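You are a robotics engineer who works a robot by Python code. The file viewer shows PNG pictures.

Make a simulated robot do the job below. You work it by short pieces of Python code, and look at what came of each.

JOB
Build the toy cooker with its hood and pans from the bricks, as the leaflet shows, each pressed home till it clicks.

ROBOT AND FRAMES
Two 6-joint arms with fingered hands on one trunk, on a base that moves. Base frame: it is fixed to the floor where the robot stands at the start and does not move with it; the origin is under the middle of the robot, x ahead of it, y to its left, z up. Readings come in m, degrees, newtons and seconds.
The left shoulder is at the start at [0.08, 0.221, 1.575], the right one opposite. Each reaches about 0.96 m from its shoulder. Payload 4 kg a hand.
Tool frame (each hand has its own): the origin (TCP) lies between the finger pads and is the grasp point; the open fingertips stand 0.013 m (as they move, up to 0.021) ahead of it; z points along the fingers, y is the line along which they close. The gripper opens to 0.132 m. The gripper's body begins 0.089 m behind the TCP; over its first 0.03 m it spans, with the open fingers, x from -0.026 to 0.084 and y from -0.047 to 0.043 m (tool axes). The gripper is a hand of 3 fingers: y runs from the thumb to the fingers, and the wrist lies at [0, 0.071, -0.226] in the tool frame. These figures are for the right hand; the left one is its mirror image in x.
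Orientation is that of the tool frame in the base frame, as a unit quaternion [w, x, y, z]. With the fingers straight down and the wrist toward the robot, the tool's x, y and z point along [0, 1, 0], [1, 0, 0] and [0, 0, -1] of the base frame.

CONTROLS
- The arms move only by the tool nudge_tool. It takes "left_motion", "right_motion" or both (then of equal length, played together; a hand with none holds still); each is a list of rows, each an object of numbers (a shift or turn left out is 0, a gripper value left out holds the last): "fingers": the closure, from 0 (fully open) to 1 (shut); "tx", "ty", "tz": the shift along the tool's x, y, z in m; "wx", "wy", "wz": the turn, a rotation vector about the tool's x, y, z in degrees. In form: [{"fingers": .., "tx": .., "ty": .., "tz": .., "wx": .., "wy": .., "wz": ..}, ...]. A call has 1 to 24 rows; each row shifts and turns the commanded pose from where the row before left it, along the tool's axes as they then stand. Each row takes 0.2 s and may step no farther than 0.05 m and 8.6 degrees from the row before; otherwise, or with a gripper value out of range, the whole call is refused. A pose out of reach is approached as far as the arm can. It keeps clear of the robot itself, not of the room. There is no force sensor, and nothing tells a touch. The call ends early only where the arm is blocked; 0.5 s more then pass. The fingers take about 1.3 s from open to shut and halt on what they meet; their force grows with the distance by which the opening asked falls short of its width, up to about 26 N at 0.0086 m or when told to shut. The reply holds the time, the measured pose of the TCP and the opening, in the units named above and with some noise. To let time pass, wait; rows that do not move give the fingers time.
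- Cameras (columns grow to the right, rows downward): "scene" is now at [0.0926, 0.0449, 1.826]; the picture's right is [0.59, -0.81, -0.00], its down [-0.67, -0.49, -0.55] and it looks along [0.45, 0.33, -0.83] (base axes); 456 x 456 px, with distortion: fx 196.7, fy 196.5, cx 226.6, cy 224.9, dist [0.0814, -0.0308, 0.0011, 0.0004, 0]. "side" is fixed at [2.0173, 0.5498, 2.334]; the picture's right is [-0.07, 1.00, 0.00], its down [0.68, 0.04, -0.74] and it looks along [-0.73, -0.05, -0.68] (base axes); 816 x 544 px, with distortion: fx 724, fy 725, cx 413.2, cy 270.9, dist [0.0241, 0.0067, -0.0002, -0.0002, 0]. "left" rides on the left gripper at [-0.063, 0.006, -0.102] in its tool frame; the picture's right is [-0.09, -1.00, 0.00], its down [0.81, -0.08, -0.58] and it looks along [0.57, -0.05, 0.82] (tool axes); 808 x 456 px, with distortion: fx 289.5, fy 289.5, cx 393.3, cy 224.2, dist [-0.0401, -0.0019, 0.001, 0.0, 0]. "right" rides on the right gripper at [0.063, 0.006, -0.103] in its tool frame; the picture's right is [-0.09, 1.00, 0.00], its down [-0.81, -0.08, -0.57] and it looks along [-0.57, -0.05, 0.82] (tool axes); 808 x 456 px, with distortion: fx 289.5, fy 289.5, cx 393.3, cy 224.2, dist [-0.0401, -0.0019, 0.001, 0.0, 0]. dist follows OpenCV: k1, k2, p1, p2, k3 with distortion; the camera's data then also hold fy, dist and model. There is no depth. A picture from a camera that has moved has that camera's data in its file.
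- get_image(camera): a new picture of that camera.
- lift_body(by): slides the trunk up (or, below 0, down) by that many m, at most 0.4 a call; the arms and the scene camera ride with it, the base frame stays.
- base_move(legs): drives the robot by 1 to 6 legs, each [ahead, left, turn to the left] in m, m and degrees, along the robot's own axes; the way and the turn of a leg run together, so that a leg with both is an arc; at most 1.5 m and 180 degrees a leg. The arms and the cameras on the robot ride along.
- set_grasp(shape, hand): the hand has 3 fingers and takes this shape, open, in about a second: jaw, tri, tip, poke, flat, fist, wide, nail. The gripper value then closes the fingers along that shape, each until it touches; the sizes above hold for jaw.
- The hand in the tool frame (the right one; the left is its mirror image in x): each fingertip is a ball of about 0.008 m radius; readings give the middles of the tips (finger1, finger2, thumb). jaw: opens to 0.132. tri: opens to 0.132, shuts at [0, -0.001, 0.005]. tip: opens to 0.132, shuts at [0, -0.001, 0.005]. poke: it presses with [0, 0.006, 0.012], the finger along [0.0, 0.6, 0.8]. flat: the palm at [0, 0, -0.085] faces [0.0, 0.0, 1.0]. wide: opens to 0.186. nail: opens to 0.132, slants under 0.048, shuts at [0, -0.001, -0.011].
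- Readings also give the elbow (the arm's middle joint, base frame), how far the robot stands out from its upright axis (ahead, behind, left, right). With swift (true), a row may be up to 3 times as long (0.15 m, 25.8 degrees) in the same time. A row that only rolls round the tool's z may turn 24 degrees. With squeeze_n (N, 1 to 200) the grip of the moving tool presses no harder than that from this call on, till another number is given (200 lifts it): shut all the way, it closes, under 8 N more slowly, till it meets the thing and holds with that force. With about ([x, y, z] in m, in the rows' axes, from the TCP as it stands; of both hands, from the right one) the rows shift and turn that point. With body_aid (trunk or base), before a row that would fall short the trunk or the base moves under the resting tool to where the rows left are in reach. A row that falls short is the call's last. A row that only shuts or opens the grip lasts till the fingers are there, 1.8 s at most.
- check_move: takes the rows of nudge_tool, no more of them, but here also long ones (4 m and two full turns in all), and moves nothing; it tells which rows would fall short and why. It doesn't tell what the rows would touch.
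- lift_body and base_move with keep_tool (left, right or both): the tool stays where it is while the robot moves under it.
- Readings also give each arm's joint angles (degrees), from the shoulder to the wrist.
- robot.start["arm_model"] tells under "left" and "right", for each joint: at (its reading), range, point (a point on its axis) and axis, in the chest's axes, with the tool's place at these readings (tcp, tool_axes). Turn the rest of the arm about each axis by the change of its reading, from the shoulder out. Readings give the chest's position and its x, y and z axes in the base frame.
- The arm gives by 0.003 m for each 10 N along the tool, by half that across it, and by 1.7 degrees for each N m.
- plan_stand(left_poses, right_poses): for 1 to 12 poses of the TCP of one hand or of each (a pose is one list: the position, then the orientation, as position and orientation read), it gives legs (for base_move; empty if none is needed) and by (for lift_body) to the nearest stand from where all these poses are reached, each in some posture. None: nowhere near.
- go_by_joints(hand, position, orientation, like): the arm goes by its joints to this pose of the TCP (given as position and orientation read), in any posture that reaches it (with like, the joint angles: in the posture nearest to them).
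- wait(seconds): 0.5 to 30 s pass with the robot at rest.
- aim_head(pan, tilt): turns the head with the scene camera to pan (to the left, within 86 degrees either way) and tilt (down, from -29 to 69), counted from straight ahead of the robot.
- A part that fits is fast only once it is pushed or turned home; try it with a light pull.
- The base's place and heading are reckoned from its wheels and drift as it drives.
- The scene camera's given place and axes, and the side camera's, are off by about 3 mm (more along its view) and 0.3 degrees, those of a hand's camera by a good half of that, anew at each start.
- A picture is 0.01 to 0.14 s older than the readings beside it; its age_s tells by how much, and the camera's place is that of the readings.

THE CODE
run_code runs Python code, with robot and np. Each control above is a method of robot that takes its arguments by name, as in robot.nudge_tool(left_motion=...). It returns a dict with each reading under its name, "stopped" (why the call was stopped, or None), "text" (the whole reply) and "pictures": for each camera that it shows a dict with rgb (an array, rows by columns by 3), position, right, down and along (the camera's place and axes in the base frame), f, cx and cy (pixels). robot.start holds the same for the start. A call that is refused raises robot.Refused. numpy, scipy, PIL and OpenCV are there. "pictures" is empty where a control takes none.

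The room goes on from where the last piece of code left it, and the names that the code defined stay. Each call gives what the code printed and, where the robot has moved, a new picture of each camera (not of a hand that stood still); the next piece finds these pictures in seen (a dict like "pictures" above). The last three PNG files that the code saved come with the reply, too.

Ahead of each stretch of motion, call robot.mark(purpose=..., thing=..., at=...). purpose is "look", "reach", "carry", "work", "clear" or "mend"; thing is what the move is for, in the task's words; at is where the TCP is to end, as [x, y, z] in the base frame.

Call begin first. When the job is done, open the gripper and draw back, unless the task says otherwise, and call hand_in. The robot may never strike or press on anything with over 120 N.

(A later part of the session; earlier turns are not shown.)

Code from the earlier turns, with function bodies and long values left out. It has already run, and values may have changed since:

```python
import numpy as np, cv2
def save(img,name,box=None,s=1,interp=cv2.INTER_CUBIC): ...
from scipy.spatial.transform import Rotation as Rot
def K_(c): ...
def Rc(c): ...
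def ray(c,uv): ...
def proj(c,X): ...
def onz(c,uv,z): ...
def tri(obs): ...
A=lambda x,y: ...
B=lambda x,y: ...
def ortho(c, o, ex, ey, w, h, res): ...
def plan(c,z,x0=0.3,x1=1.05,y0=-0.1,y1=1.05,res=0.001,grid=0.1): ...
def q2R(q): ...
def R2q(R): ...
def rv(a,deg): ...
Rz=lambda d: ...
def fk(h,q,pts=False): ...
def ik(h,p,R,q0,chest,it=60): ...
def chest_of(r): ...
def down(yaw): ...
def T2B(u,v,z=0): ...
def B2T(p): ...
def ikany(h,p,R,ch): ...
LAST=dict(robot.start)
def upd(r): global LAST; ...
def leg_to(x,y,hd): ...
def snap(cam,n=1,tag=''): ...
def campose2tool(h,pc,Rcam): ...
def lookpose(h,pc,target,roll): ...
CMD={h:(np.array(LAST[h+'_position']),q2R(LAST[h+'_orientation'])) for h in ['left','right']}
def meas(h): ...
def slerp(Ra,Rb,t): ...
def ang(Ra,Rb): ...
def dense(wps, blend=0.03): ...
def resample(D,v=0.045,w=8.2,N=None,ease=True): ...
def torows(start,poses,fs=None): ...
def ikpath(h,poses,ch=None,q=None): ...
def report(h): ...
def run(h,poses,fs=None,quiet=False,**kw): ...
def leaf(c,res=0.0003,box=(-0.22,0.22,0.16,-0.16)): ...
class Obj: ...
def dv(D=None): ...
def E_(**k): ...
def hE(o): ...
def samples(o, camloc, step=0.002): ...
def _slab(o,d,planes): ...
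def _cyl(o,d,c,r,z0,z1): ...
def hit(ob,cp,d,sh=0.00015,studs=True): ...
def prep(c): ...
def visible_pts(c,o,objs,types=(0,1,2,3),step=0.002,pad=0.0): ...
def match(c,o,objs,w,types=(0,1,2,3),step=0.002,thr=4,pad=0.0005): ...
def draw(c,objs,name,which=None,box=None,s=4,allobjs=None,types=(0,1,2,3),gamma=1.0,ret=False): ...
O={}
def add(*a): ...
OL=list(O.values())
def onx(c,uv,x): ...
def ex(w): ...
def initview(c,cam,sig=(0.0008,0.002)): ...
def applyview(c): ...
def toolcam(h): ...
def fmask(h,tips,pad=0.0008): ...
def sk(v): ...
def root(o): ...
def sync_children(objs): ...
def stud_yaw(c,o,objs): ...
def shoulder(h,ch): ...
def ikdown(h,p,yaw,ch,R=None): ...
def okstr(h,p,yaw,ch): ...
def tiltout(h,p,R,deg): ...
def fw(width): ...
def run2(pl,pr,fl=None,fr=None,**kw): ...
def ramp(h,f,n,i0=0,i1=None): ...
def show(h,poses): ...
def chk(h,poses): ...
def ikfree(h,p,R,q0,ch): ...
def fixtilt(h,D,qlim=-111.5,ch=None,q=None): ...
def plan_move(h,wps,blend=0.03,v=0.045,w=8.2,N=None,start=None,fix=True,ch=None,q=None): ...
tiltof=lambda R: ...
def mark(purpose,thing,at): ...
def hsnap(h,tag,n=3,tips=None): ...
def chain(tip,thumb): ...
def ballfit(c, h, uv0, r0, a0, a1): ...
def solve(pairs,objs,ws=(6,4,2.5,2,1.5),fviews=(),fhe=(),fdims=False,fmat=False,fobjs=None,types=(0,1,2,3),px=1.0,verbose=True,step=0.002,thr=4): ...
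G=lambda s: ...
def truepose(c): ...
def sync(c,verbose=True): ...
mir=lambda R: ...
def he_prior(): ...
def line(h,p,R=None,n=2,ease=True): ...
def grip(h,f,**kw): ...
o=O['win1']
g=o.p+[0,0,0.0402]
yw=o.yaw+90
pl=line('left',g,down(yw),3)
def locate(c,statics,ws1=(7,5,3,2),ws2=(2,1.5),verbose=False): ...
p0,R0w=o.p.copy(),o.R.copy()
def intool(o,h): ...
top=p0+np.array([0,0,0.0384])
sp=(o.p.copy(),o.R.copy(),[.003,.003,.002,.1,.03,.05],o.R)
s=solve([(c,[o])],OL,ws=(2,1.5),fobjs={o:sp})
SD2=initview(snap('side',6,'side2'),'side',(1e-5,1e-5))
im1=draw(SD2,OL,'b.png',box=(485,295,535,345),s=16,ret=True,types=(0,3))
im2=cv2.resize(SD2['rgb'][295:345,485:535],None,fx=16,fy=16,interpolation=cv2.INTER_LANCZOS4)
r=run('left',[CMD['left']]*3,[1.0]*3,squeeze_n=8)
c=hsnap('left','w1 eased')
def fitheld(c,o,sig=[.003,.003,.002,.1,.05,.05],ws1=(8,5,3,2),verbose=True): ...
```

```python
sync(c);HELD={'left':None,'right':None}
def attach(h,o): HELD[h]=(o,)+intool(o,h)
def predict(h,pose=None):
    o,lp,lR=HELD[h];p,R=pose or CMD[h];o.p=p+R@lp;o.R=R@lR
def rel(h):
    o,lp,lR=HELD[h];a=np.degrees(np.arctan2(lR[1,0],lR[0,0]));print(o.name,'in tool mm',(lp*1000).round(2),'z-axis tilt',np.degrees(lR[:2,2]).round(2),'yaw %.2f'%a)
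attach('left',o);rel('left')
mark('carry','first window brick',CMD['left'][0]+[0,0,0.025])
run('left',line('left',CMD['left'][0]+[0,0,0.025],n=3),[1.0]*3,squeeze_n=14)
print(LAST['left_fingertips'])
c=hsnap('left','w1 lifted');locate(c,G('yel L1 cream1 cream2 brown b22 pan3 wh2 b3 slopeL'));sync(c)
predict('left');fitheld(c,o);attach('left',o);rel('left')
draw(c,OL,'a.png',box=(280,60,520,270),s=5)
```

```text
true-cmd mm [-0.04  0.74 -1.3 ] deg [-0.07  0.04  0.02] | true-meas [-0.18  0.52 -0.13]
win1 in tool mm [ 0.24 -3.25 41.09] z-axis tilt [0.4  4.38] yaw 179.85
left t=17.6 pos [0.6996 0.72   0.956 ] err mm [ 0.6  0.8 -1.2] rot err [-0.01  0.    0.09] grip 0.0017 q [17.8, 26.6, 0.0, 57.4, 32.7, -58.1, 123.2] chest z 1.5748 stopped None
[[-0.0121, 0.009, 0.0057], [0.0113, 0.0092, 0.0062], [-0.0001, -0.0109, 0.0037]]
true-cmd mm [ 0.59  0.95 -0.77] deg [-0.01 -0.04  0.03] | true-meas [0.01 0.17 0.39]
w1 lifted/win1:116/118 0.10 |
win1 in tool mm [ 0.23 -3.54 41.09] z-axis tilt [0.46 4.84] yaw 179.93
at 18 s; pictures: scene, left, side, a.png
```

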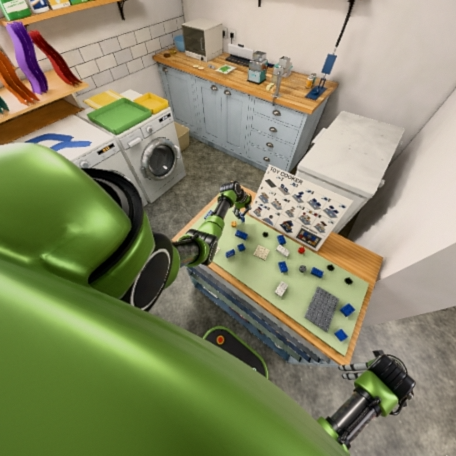

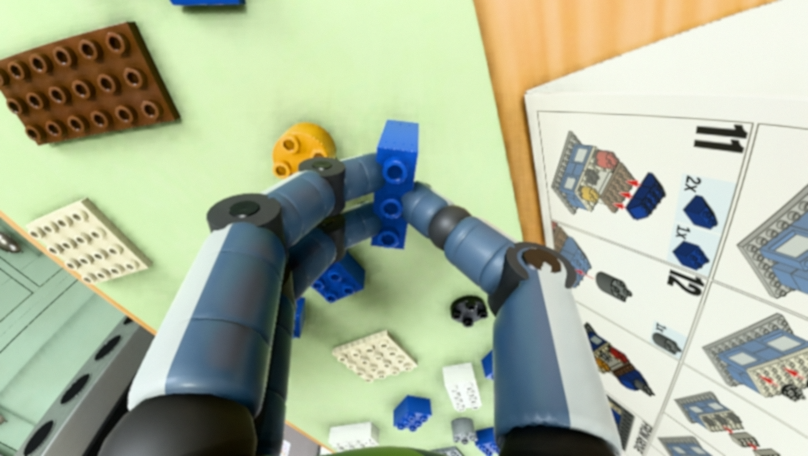

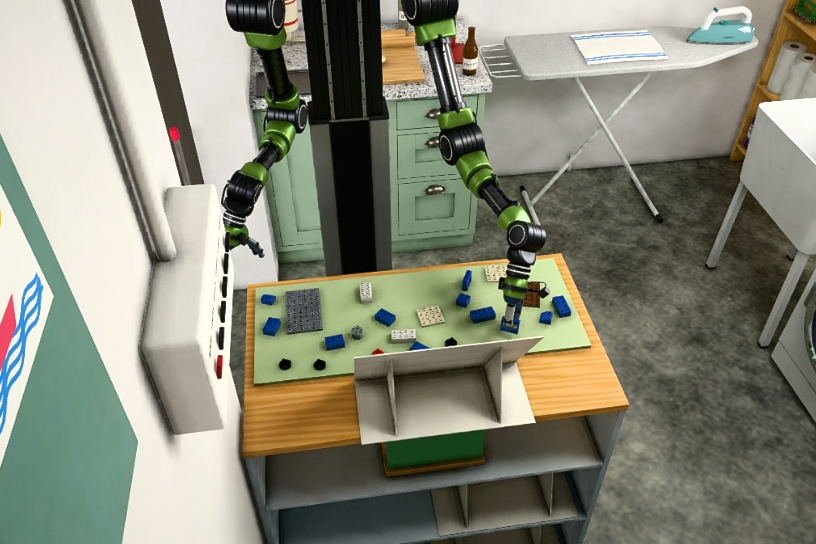

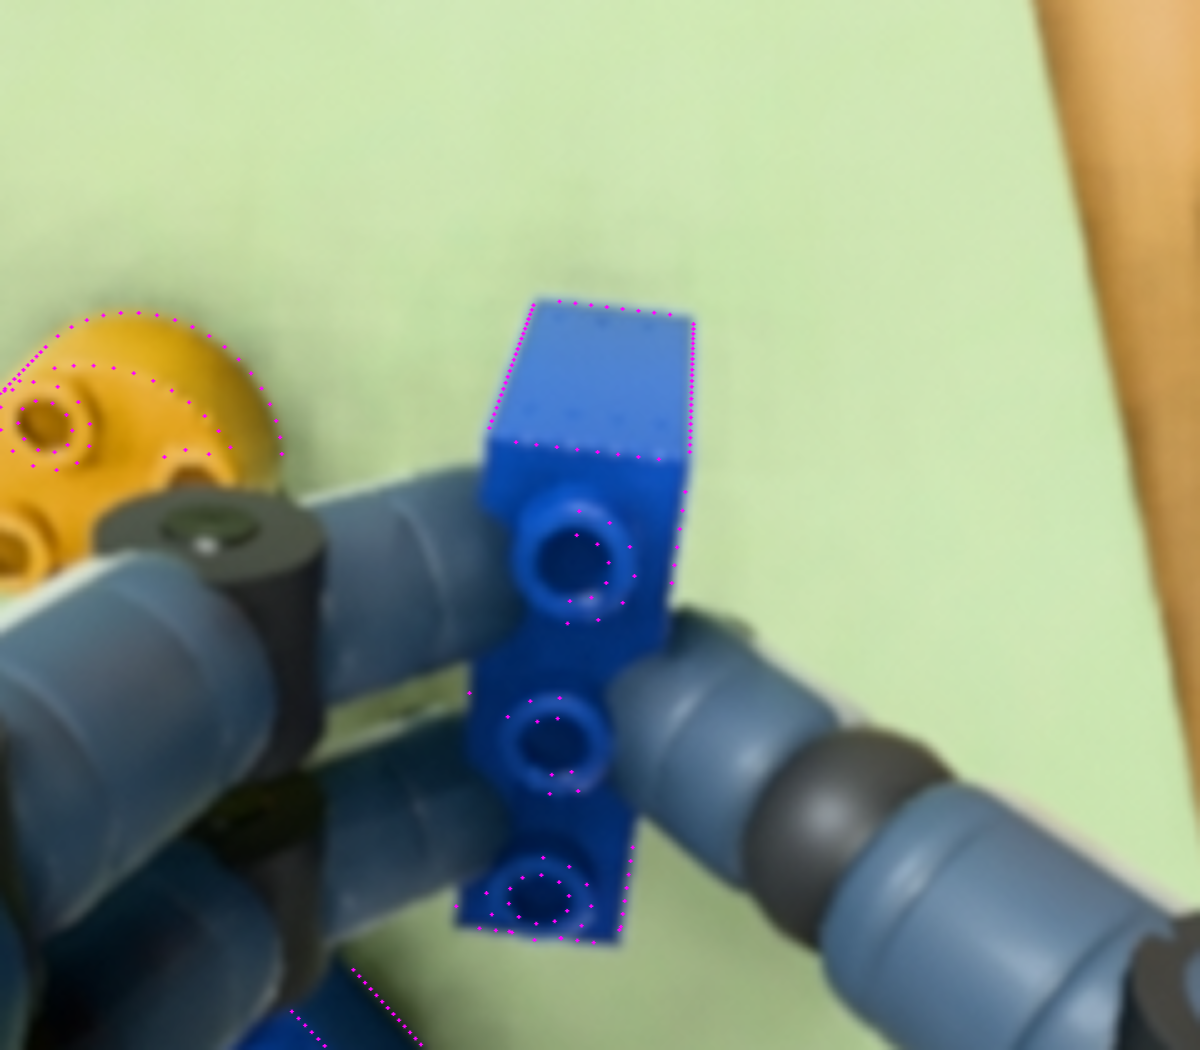

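```python
PLT=O['plate'];Hb,Hp=0.0192,0.0064
def slot(X,Y,z,yaw=0): return np.array([(5-X)*0.016,(3-Y)*0.016,Hp+z]),Rz(yaw)
z2=2*Hb;z3=z2+Hp;z4=z3+2*Hb;z5=z4+Hp
SLOT={'win1':slot(7.5,1.5,0),'win2':slot(2.5,1.5,0),'L1':slot(5,3,0,90),'L2':slot(5,3,Hb,90)}
def target(name,dz=0): 
    lp,lR=SLOT[name];return PLT.p+PLT.R@(lp+[0,0,dz]),PLT.R@lR
def toolfor(h,pR,yaw):
    o,lp,lR=HELD[h];sym=[0] if o.kind=='slope' else ([0,90,180,270] if o.nx==o.ny else [0,180])
    R=min((pR[1]@Rz(s)@lR.T for s in sym),key=lambda R:ang(R,down(yaw)));return pR[0]-R@lp,R
ph,Rh=toolfor('left',target('win1',0.010),103)
p_=CMD['left'][0]
wl=[(np.r_[p_[:2],0.985],CMD['left'][1]),(ph+[0,0.01,0.04],Rh),(ph,Rh)]
pl=plan_move('left',wl,blend=[0.05,0.03],v=0.042);show('left',pl);print(np.array([p for p,_ in pl]).T.round(3))
if 'every row' in chk('left',pl+[(ph-[0,0,0.02],Rh)]):
    mark('carry','first window brick',ph-[0,0,0.01])
    run('left',pl)
    c=hsnap('left','w1 hover plate');c2=hsnap('right','obs w1')
    predict('left',meas('left'));c['objs']=OL
    locate(c,G('plate slopeR wh1 b1'),verbose=True);sync(c);predict('left');fitheld(c,o,ws1=(5,3,2));attach('left',o);rel('left')
    draw(c,OL,'a.png',box=(200,0,620,300),s=4);draw(c2,OL,'b.png',box=(330,230,550,440),s=5)
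```

```text
left 16 rows; max err 0.0000 q4 min 62 q6 min -73.0 q7 [125. 126.] bad rows [] z min 0.949
[[0.698 0.691 0.684 0.676 0.669 0.662 0.655 0.648 0.64  0.633 0.626 0.619 0.611 0.604 0.6   0.6  ]
 [0.711 0.673 0.634 0.595 0.556 0.518 0.479 0.44  0.401 0.362 0.323 0.284 0.245 0.206 0.177 0.172]
 [0.977 0.985 0.986 0.986 0.986 0.986 0.987 0.987 0.987 0.988 0.988 0.988 0.989 0.989 0.966 0.949]]
every row is in reach
left fingertips at the last pose, as now bent (base frame): [[0.607, 0.184, 0.922], [0.584, 0.179, 0.922], [0.6, 0.162, 0.922]]
left t=22.0 pos [0.5969 0.17   0.9459] err mm [-2.8 -1.8 -3.1] rot err [ 0.24  0.3  -0.44] grip 0.0017 q [-42.4, 18.2, 0.0, 69.3, 27.8, -65.2, 126.6] chest z 1.5759 stopped None
w1 hover plate/plate:723/732 0.36 | w1 hover plate/slopeR:151/169 0.31 | w1 hover plate/wh1:311/329 0.27 | w1 hover plate/b1:88/90 0.24 |
true-cmd mm [-2.19 -1.31 -2.9 ] deg [ 0.1   0.31 -0.31] | true-meas [0.61 0.5  0.17]
w1 hover plate/win1:108/120 0.16 |
win1 in tool mm [-1.96 -3.5  38.95] z-axis tilt [1.12 4.78] yaw -179.87
at 22 s; pictures: scene, left, side, a.png, b.png
```

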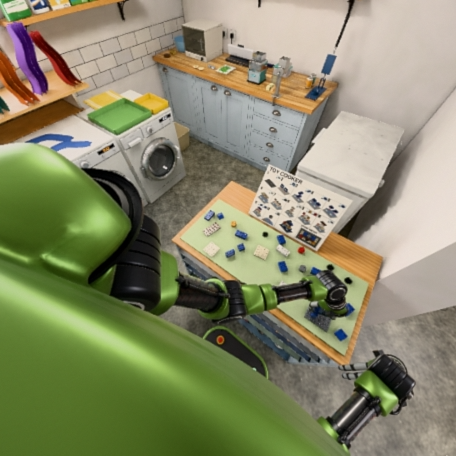

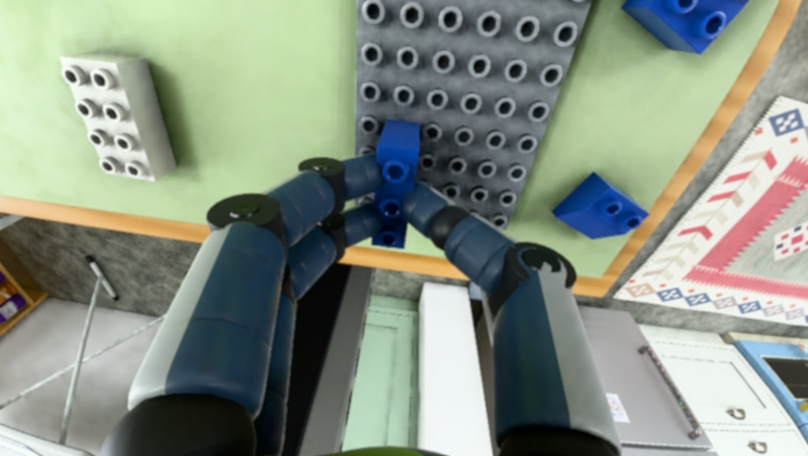

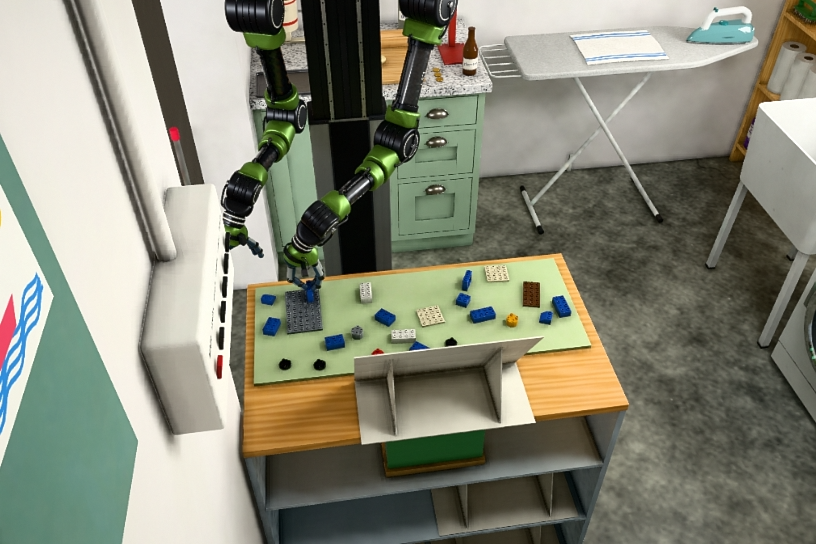

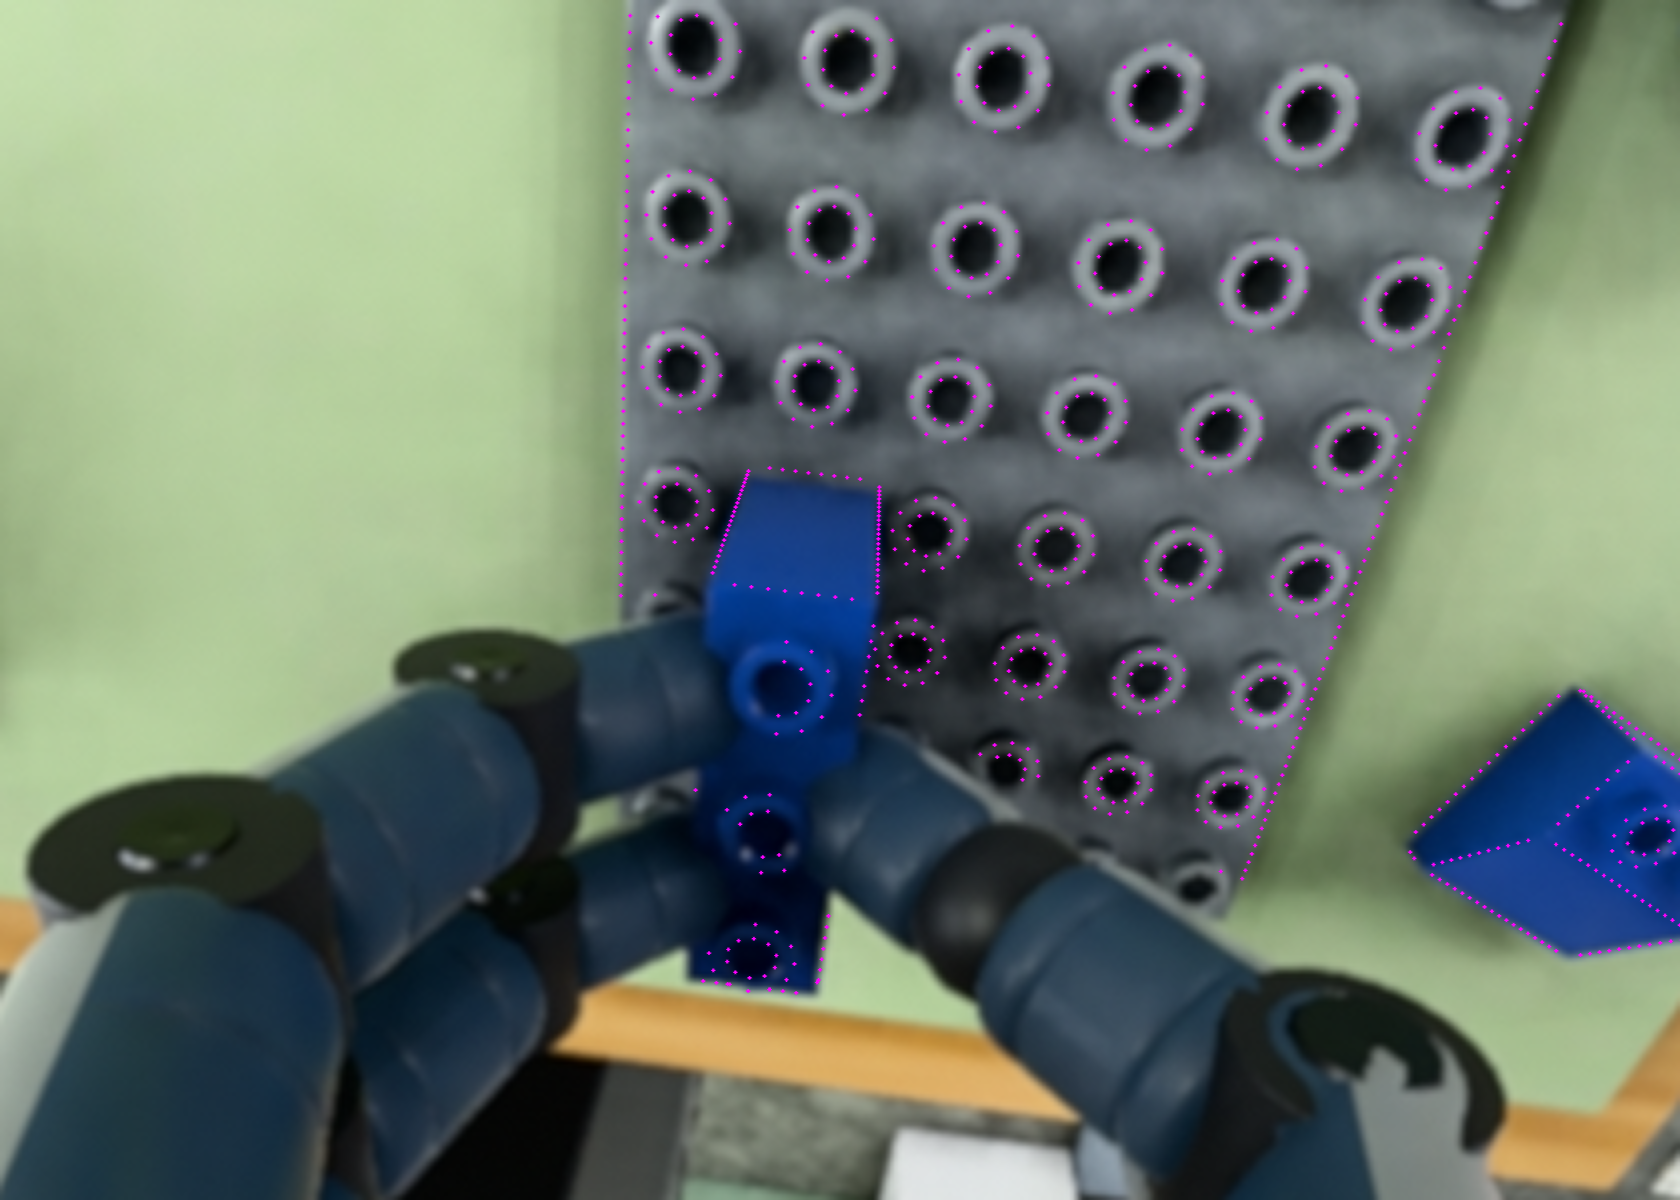

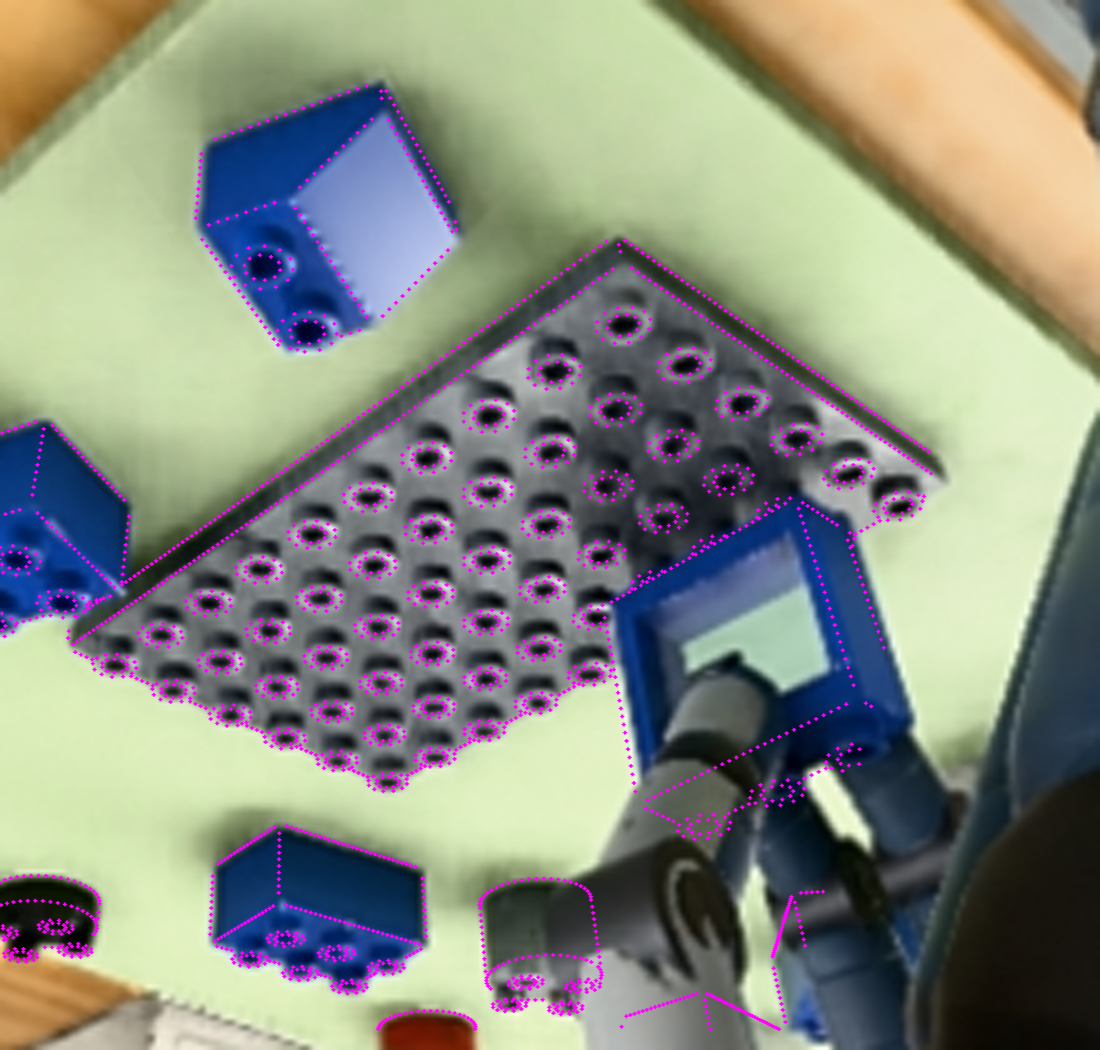

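```python
SPH=np.array([[np.cos(a)*np.cos(b),np.sin(a)*np.cos(b),np.sin(b)] for a in np.arange(16)*np.pi/8 for b in np.linspace(-1.4,1.4,9)])
def omask(c,h,pad=0.001):
    p,R=CMD[h];m=np.zeros(c['rgb'].shape[:2],np.uint8);caps=[]
    for i,t in enumerate(LAST[h+'_fingertips']):
        pts,rs=chain(t,i==2);caps+=[(pts[j],rs[j],pts[j+1],rs[j+1]) for j in range(3)]
    caps.append((np.array([0,0,-0.115]),0.045,np.array([0,0.071,-0.226]),0.06))
    for a,ra,b,rb in caps:
        uv=proj(c,np.r_[a+SPH*(ra+pad),b+SPH*(rb+pad)]@R.T+p);uv=uv[uv[:,0]>-5000]
        if len(uv)>2: cv2.fillConvexPoly(m,cv2.convexHull(uv.round().astype(np.int32)),1)
    return m>0
def tilted(ax,ay,yaw):
    z=np.array([np.radians(ax),np.radians(ay),0]);z[2]=-np.sqrt(1-z@z);x=np.array([np.cos(np.radians(yaw)),np.sin(np.radians(yaw)),0]);x-=z*(x@z);x/=np.linalg.norm(x);return np.array([x,np.cross(z,x),z]).T
HELD['left']=(o,np.array([0.23,-3.54,41.09])/1000,tilted(0.46,4.84,179.93));predict('left')
def errof(o,name=None):
    p,R=target(name or o.name);e=PLT.R.T@(o.p-p);sym=[0] if o.kind=='slope' else ([0,90,180,270] if o.nx==o.ny else [0,180])
    w=min((Rot.from_matrix(PLT.R.T@o.R@Rz(s)@R.T@PLT.R).as_rotvec() for s in sym),key=np.linalg.norm)
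    return (e*1000).round(2),np.degrees(w).round(2)
print('predicted',errof(o))
sp=(o.p.copy(),o.R.copy(),[.0005,.0005,.0005,.02,.01,.01],o.R.copy())
solve([(c,[o])],OL,ws=(1.5,1.2),fobjs={o:sp});print('own cam',errof(o))
c2['mask']=c2['mask']|omask(c2,'left');locate(c2,G('plate slopeR b1 b2'),ws1=(3,2),verbose=True)
po,Ro=o.p.copy(),o.R.copy()
solve([(c2,[o])],OL,ws=(3,2,1.5),fobjs={o:(po,Ro,[.002,.002,.002,.005,.005,.005],Ro)},types=(0,3));print('observer',errof(o))
o.p,o.R=po,Ro
s=solve([(c,[o,PLT]+G('slopeR wh1 b1')),(c2,[o,PLT]+G('slopeR b1 b2'))],OL,ws=(2,1.5,1.2),fviews=[c,c2],fobjs={o:sp,PLT:None});print('joint',errof(o),s[('o','win1')]*1000)
sync(c);attach('left',o);rel('left')
draw(c,OL,'a.png',box=(300,40,520,270),s=5);draw(c2,OL,'b.png',box=(410,290,550,410),s=8)
```

```text
predicted (array([-2.63, -0.65,  7.11]), array([ 0.17,  0.28, -0.28]))
w1 hover plate/win1:89/119 0.16 |
own cam (array([-2.39, -0.48,  7.19]), array([0.47, 0.52, 0.02]))
obs w1/plate:1443/1456 0.29 | obs w1/slopeR:156/163 0.17 | obs w1/b1:249/255 0.31 | obs w1/b2:247/251 0.31 |
obs w1/win1:76/76 0.17 |
observer (array([-1.79, -0.26,  8.07]), array([ 0.46,  0.5 , -0.02]))
w1 hover plate/win1:90/120 0.19 | w1 hover plate/plate:718/734 0.23 | w1 hover plate/slopeR:142/169 0.29 | w1 hover plate/wh1:305/329 0.26 | w1 hover plate/b1:87/90 0.27 | obs w1/win1:72/76 0.31 | obs w1/plate:1416/1457 0.28 | obs w1/slopeR:157/163 0.15 | obs w1/b1:239/255 0.32 | obs w1/b2:239/251 0.31 |
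joint (array([-2.22, -0.55,  7.54]), array([ 0.43,  0.49, -0.11])) [0.2068 0.2321 0.2669 6.8364 5.9653 4.5166]
true-cmd mm [ 0.05 -0.05 -0.  ] deg [ 0.01  0.01 -0.  ] | true-meas [0.66 0.45 0.17]
win1 in tool mm [-0.3  -3.39 40.66] z-axis tilt [0.26 4.6 ] yaw 179.69
at 22 s; pictures: a.png, b.png
```

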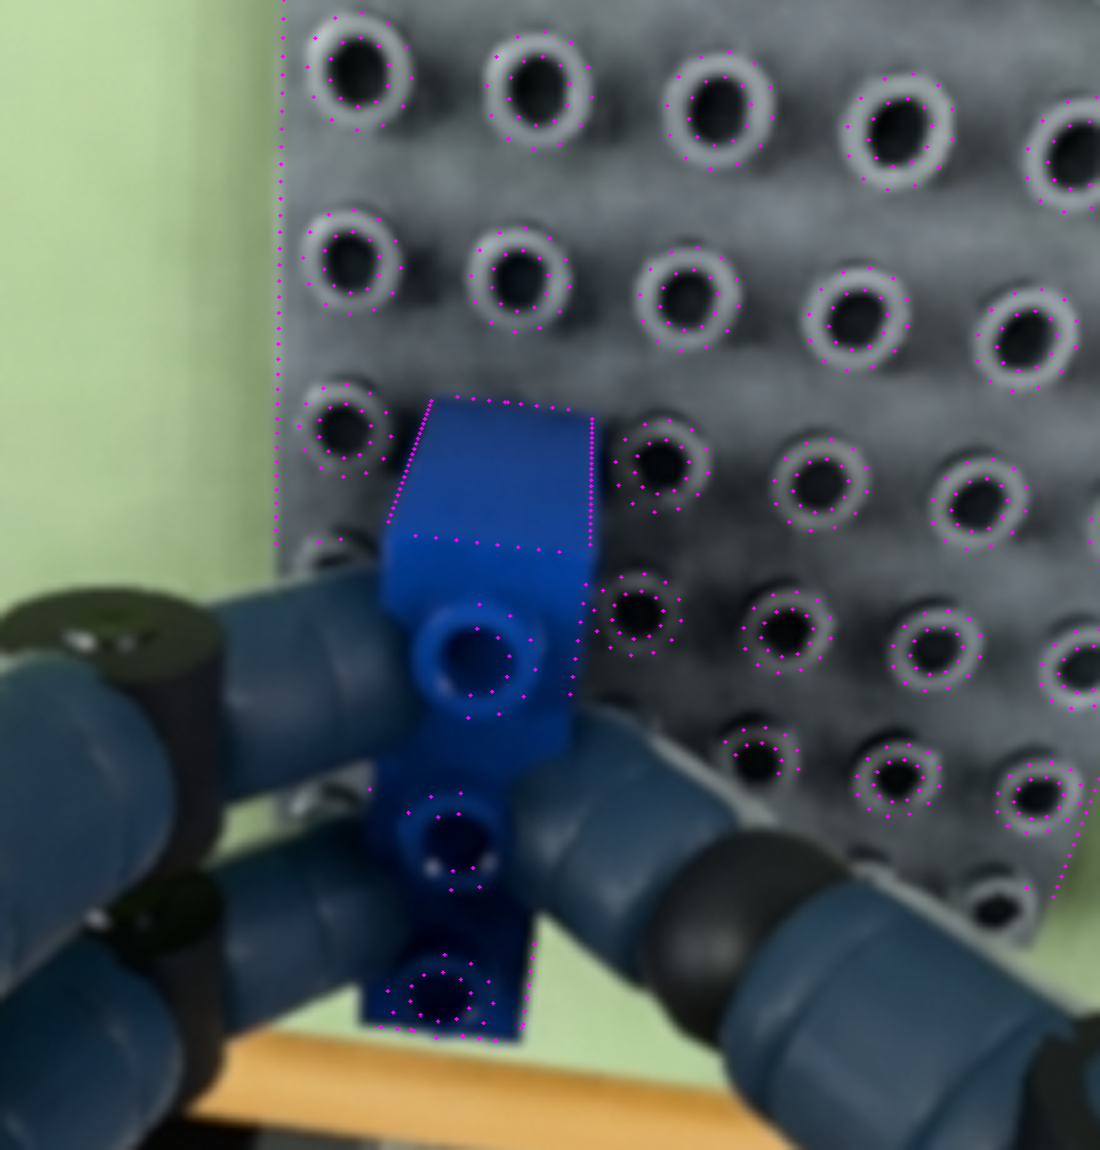

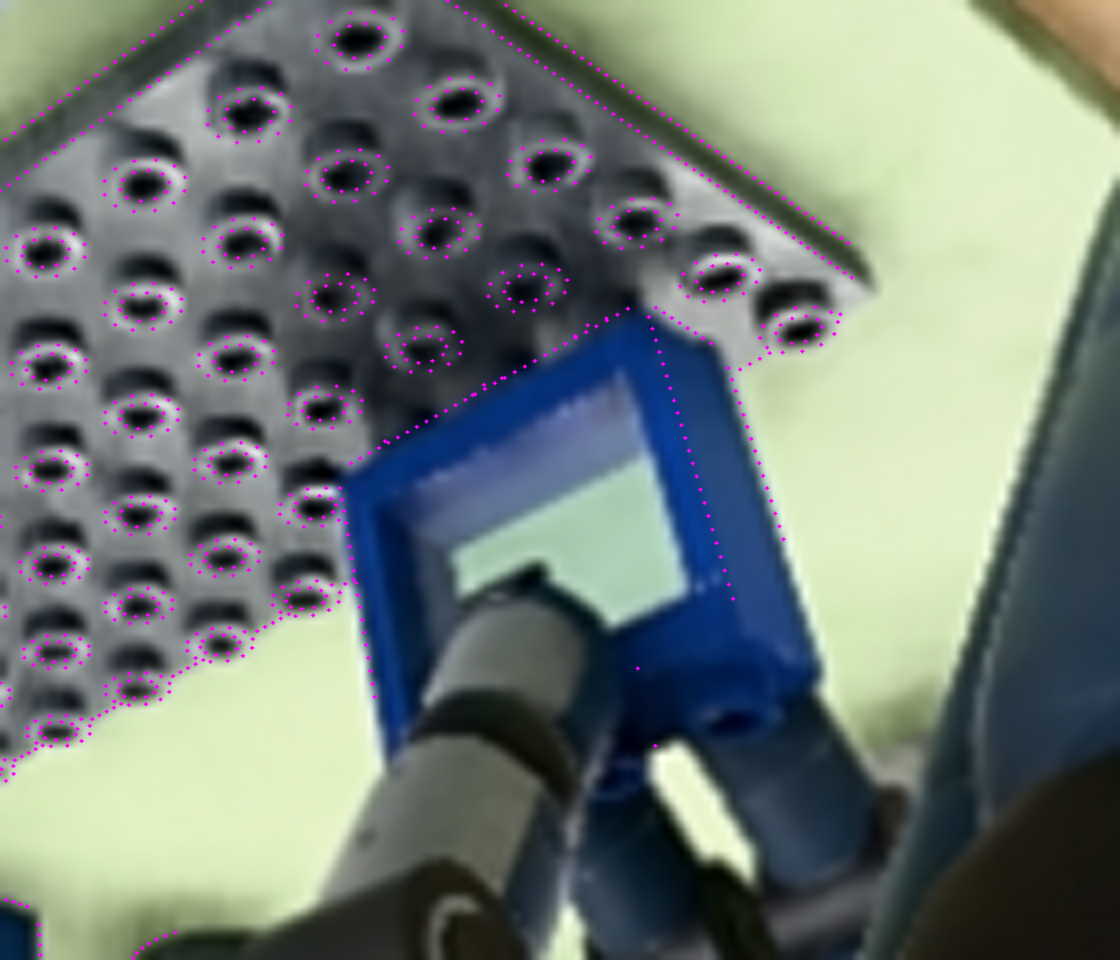

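```python
OTHER={'left':'right','right':'left'}
def statics(c,maxn=6):
    out=[]
    for ob in OL:
        if ob.state=='mat' and ob is not PLT and all(HELD[h] is None or HELD[h][0] is not ob for h in HELD) and np.linalg.norm(ob.p-c['position'])<0.42:
            n=len(visible_pts(c,ob,OL,(0,3),0.004)[0])
            if n>20: out.append((np.linalg.norm(ob.p-c['position']),ob))
    return [ob for _,ob in sorted(out,key=lambda a:a[0])[:maxn]]
def built(): return [PLT]+[ob for ob in OL if ob.state=='built']
def look2(h,o,tag,obs=True,sig=[.001,.001,.001,.03,.02,.02],ws=(2.5,2,1.5,1.2),dr=True,expect=None):
    c=hsnap(h,tag);views=[c]
    if obs:
        c2=hsnap(OTHER[h],tag+' obs');c2['mask']=c2['mask']|omask(c2,h);views.append(c2)
    if HELD[h]: predict(h,meas(h))
    for v in views: v['st']=statics(v);locate(v,built()+v['st'],ws1=(5,3,2))
    if HELD[h]: predict(h,truepose(c))
    if expect is not None: o.p,o.R=expect
    sp=(o.p.copy(),o.R.copy(),sig,o.R.copy())
    solve([(v,[o]) for v in views],OL,ws=ws[:2],fobjs={o:sp},types=(0,3),verbose=False)
    s=solve([(v,[o]+built()+v['st']) for v in views],OL,ws=ws[2:],fviews=views,fobjs={o:sp,PLT:None},verbose=False)
    solve([(v,[o,PLT]) for v in views],OL,ws=(1.2,),fobjs={o:(o.p.copy(),o.R.copy(),[1e-6]*6,np.eye(3))})
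    p,R=truepose(c)
    print('ERR',errof(o),'sd',(s[('o',o.name)][:3]*1000).round(2),'| plate',PLT.p,round(PLT.yaw,2),'| tool-cmd (plate axes)',(PLT.R.T@(p-CMD[h][0])*1000).round(2),'in tool',(R.T@(o.p-p)*1000).round(2))
    if dr:
        ims=[]
        for v in views:
            u=proj(v,o.p+o.R[:,2]*o.h()/2)[0];hw=int(np.clip(0.05*289/np.linalg.norm(o.p-v['position']),55,125));x0=int(np.clip(u[0]-hw,0,808-2*hw));y0=int(np.clip(u[1]-hw,0,456-2*hw))
            ims.append(cv2.resize(draw(v,OL,None,box=(x0,y0,x0+2*hw,y0+2*hw),s=int(np.ceil(800/(2*hw))),ret=True,gamma=0.7),(800,800),interpolation=cv2.INTER_AREA))
        save(np.concatenate(ims,1),'a.png')
    return views
pa,Ra=toolfor('left',target('win1',0.0055),103);pb,_=toolfor('left',target('win1',0.0),103)
mark('carry','first window brick',pb)
run('left',[(pa,Ra),(pa*.5+pb*.5,Ra),(pb,Ra)])
vs=look2('left',o,'w1 set');print(LAST['left_fingertips'])
```

```text
left t=23.1 pos [0.5997 0.172  0.9404] err mm [0.5 0.3 1.9] rot err [ 0.2  -0.4  -0.16] grip 0.0018 q [-42.2, 18.1, 0.0, 68.4, 28.1, -63.6, 125.4] chest z 1.5759 stopped None
w1 set/win1:114/122 0.25 | w1 set/plate:702/721 0.25 | w1 set obs/win1:73/75 0.29 | w1 set obs/plate:1391/1447 0.28 |
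ERR (array([1.4 , 0.16, 3.97]), array([-0.05, -0.13, -0.59])) sd [0.25 0.25 0.27] | plate [0.6438 0.1572 0.8913] 13.03 | tool-cmd (plate axes) [1.09 0.13 2.34] in tool [-0.38 -3.28 39.04]
[[-0.0119, 0.0091, 0.006], [0.0117, 0.0101, 0.0056], [-0.0001, -0.0109, 0.0037]]
at 23 s; pictures: scene, left, side, a.png
```

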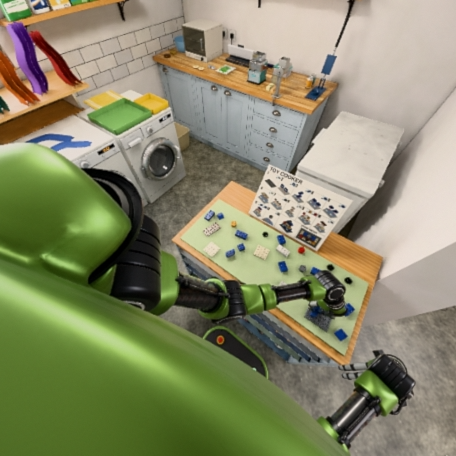

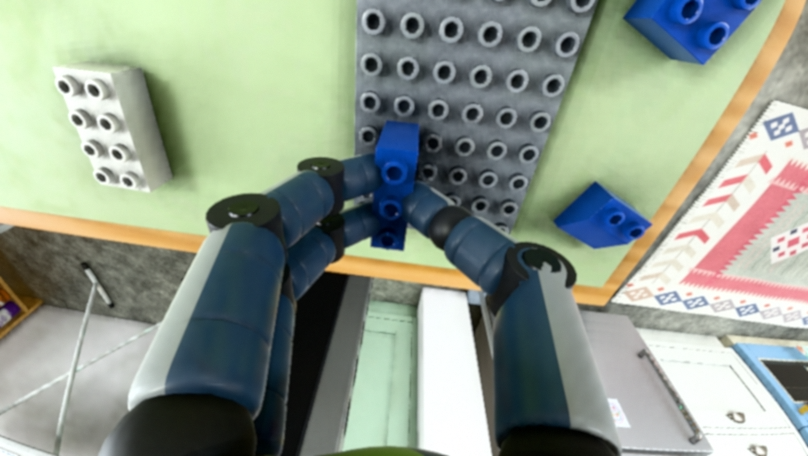

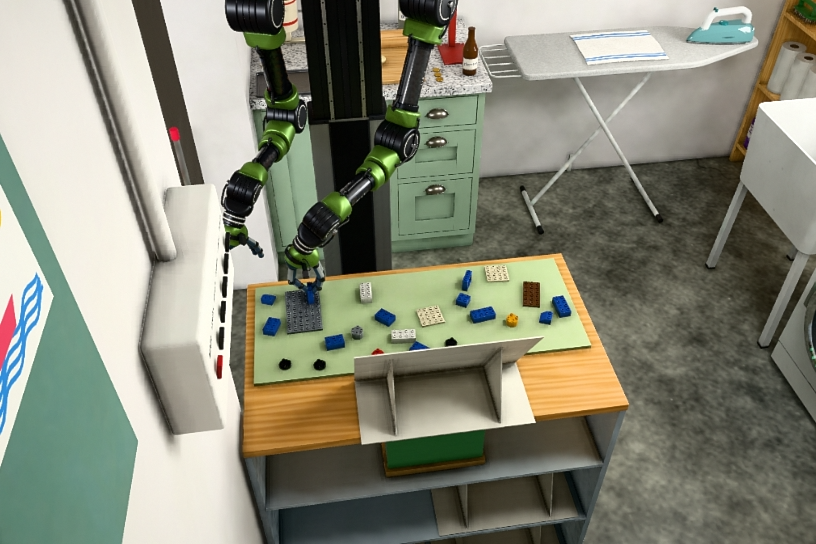

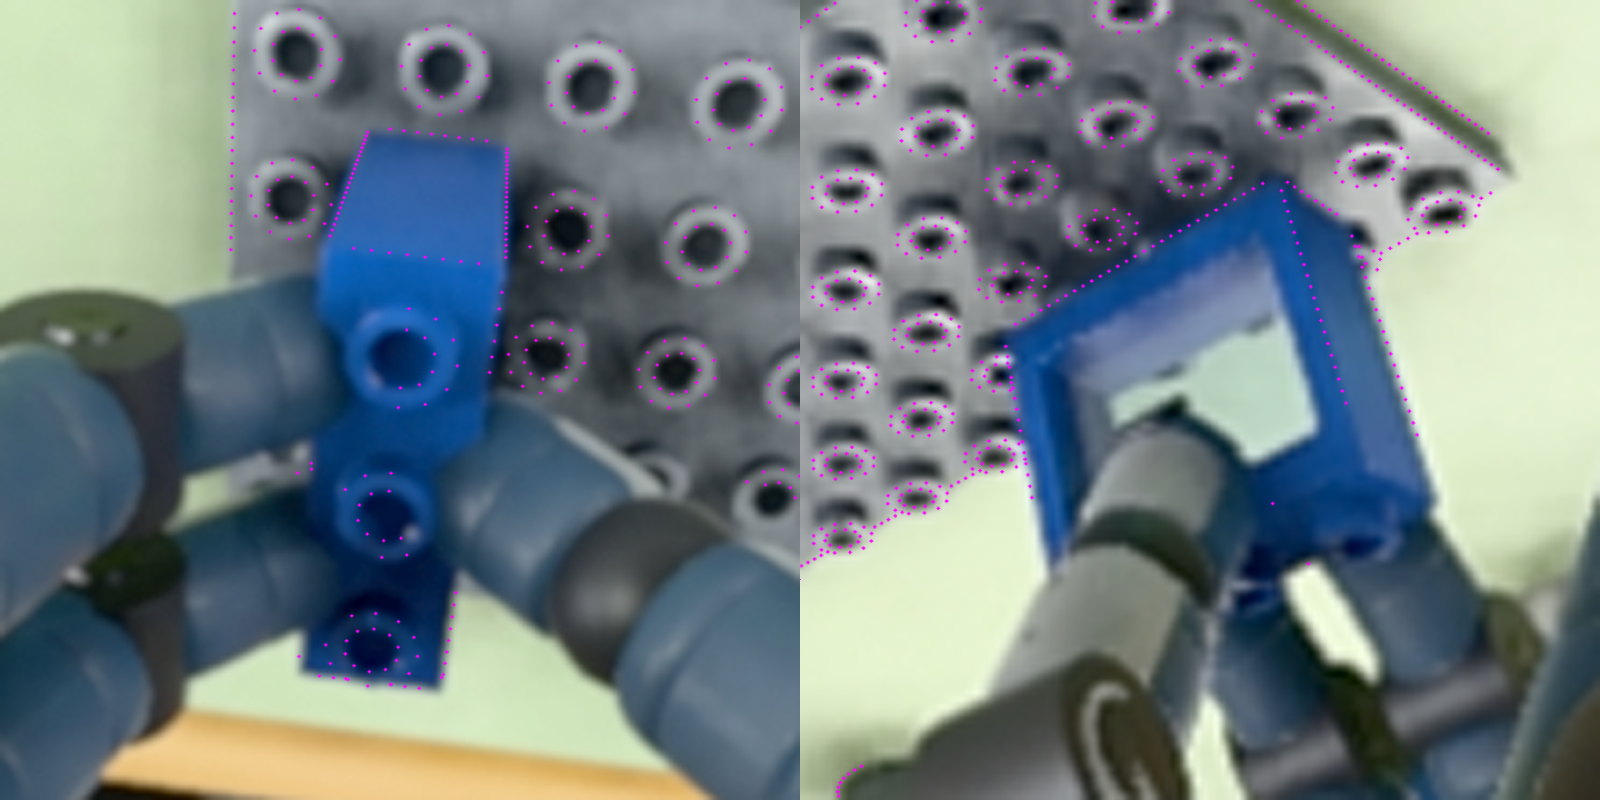

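```python
c,c2=vs
po,Ro=o.p.copy(),o.R.copy()
for nm,v,sig in [('own',c,[.002,.002,.002,.03,.02,.02]),('obs',c2,[.002,.0002,.002,.005,.01,.005])]:
    o.p,o.R=po.copy(),Ro.copy()
    s=solve([(v,[o])],OL,ws=(2,1.5,1.2),fobjs={o:(po,Ro,sig,Ro)});print(nm,errof(o),s[('o','win1')][:3]*1000)
    if nm=='own': p,R=truepose(c);print('in tool',R.T@(o.p-p)*1000)
o.p,o.R=po,Ro
a=draw(c2,OL,None,box=(440,310,530,390),s=10,ret=True,gamma=0.6);b=cv2.resize((255*(c2['rgb'][310:390,440:530]/255.)**0.6).astype(np.uint8),None,fx=10,fy=10,interpolation=cv2.INTER_LANCZOS4)
save(np.concatenate([a,b],1),'a.png')
a=draw(c,OL,None,box=(355,105,445,260),s=7,ret=True,gamma=0.6);b=cv2.resize((255*(c['rgb'][105:260,355:445]/255.)**0.6).astype(np.uint8),None,fx=7,fy=7,interpolation=cv2.INTER_LANCZOS4)
save(np.concatenate([a,b],1),'b.png')
```

```text
w1 set/win1:106/121 0.20 |
own (array([ 2.2 , -0.01,  4.81]), array([-0.35, -0.55, -0.48])) [0.4997 0.2609 0.5056]
in tool [-1.1885 -3.3755 38.1975]
w1 set obs/win1:73/74 0.19 |
obs (array([1.36, 0.17, 4.33]), array([-0.05, -0.11, -0.59])) [0.2508 0.2232 0.4353]
at 23 s; pictures: a.png, b.png
```

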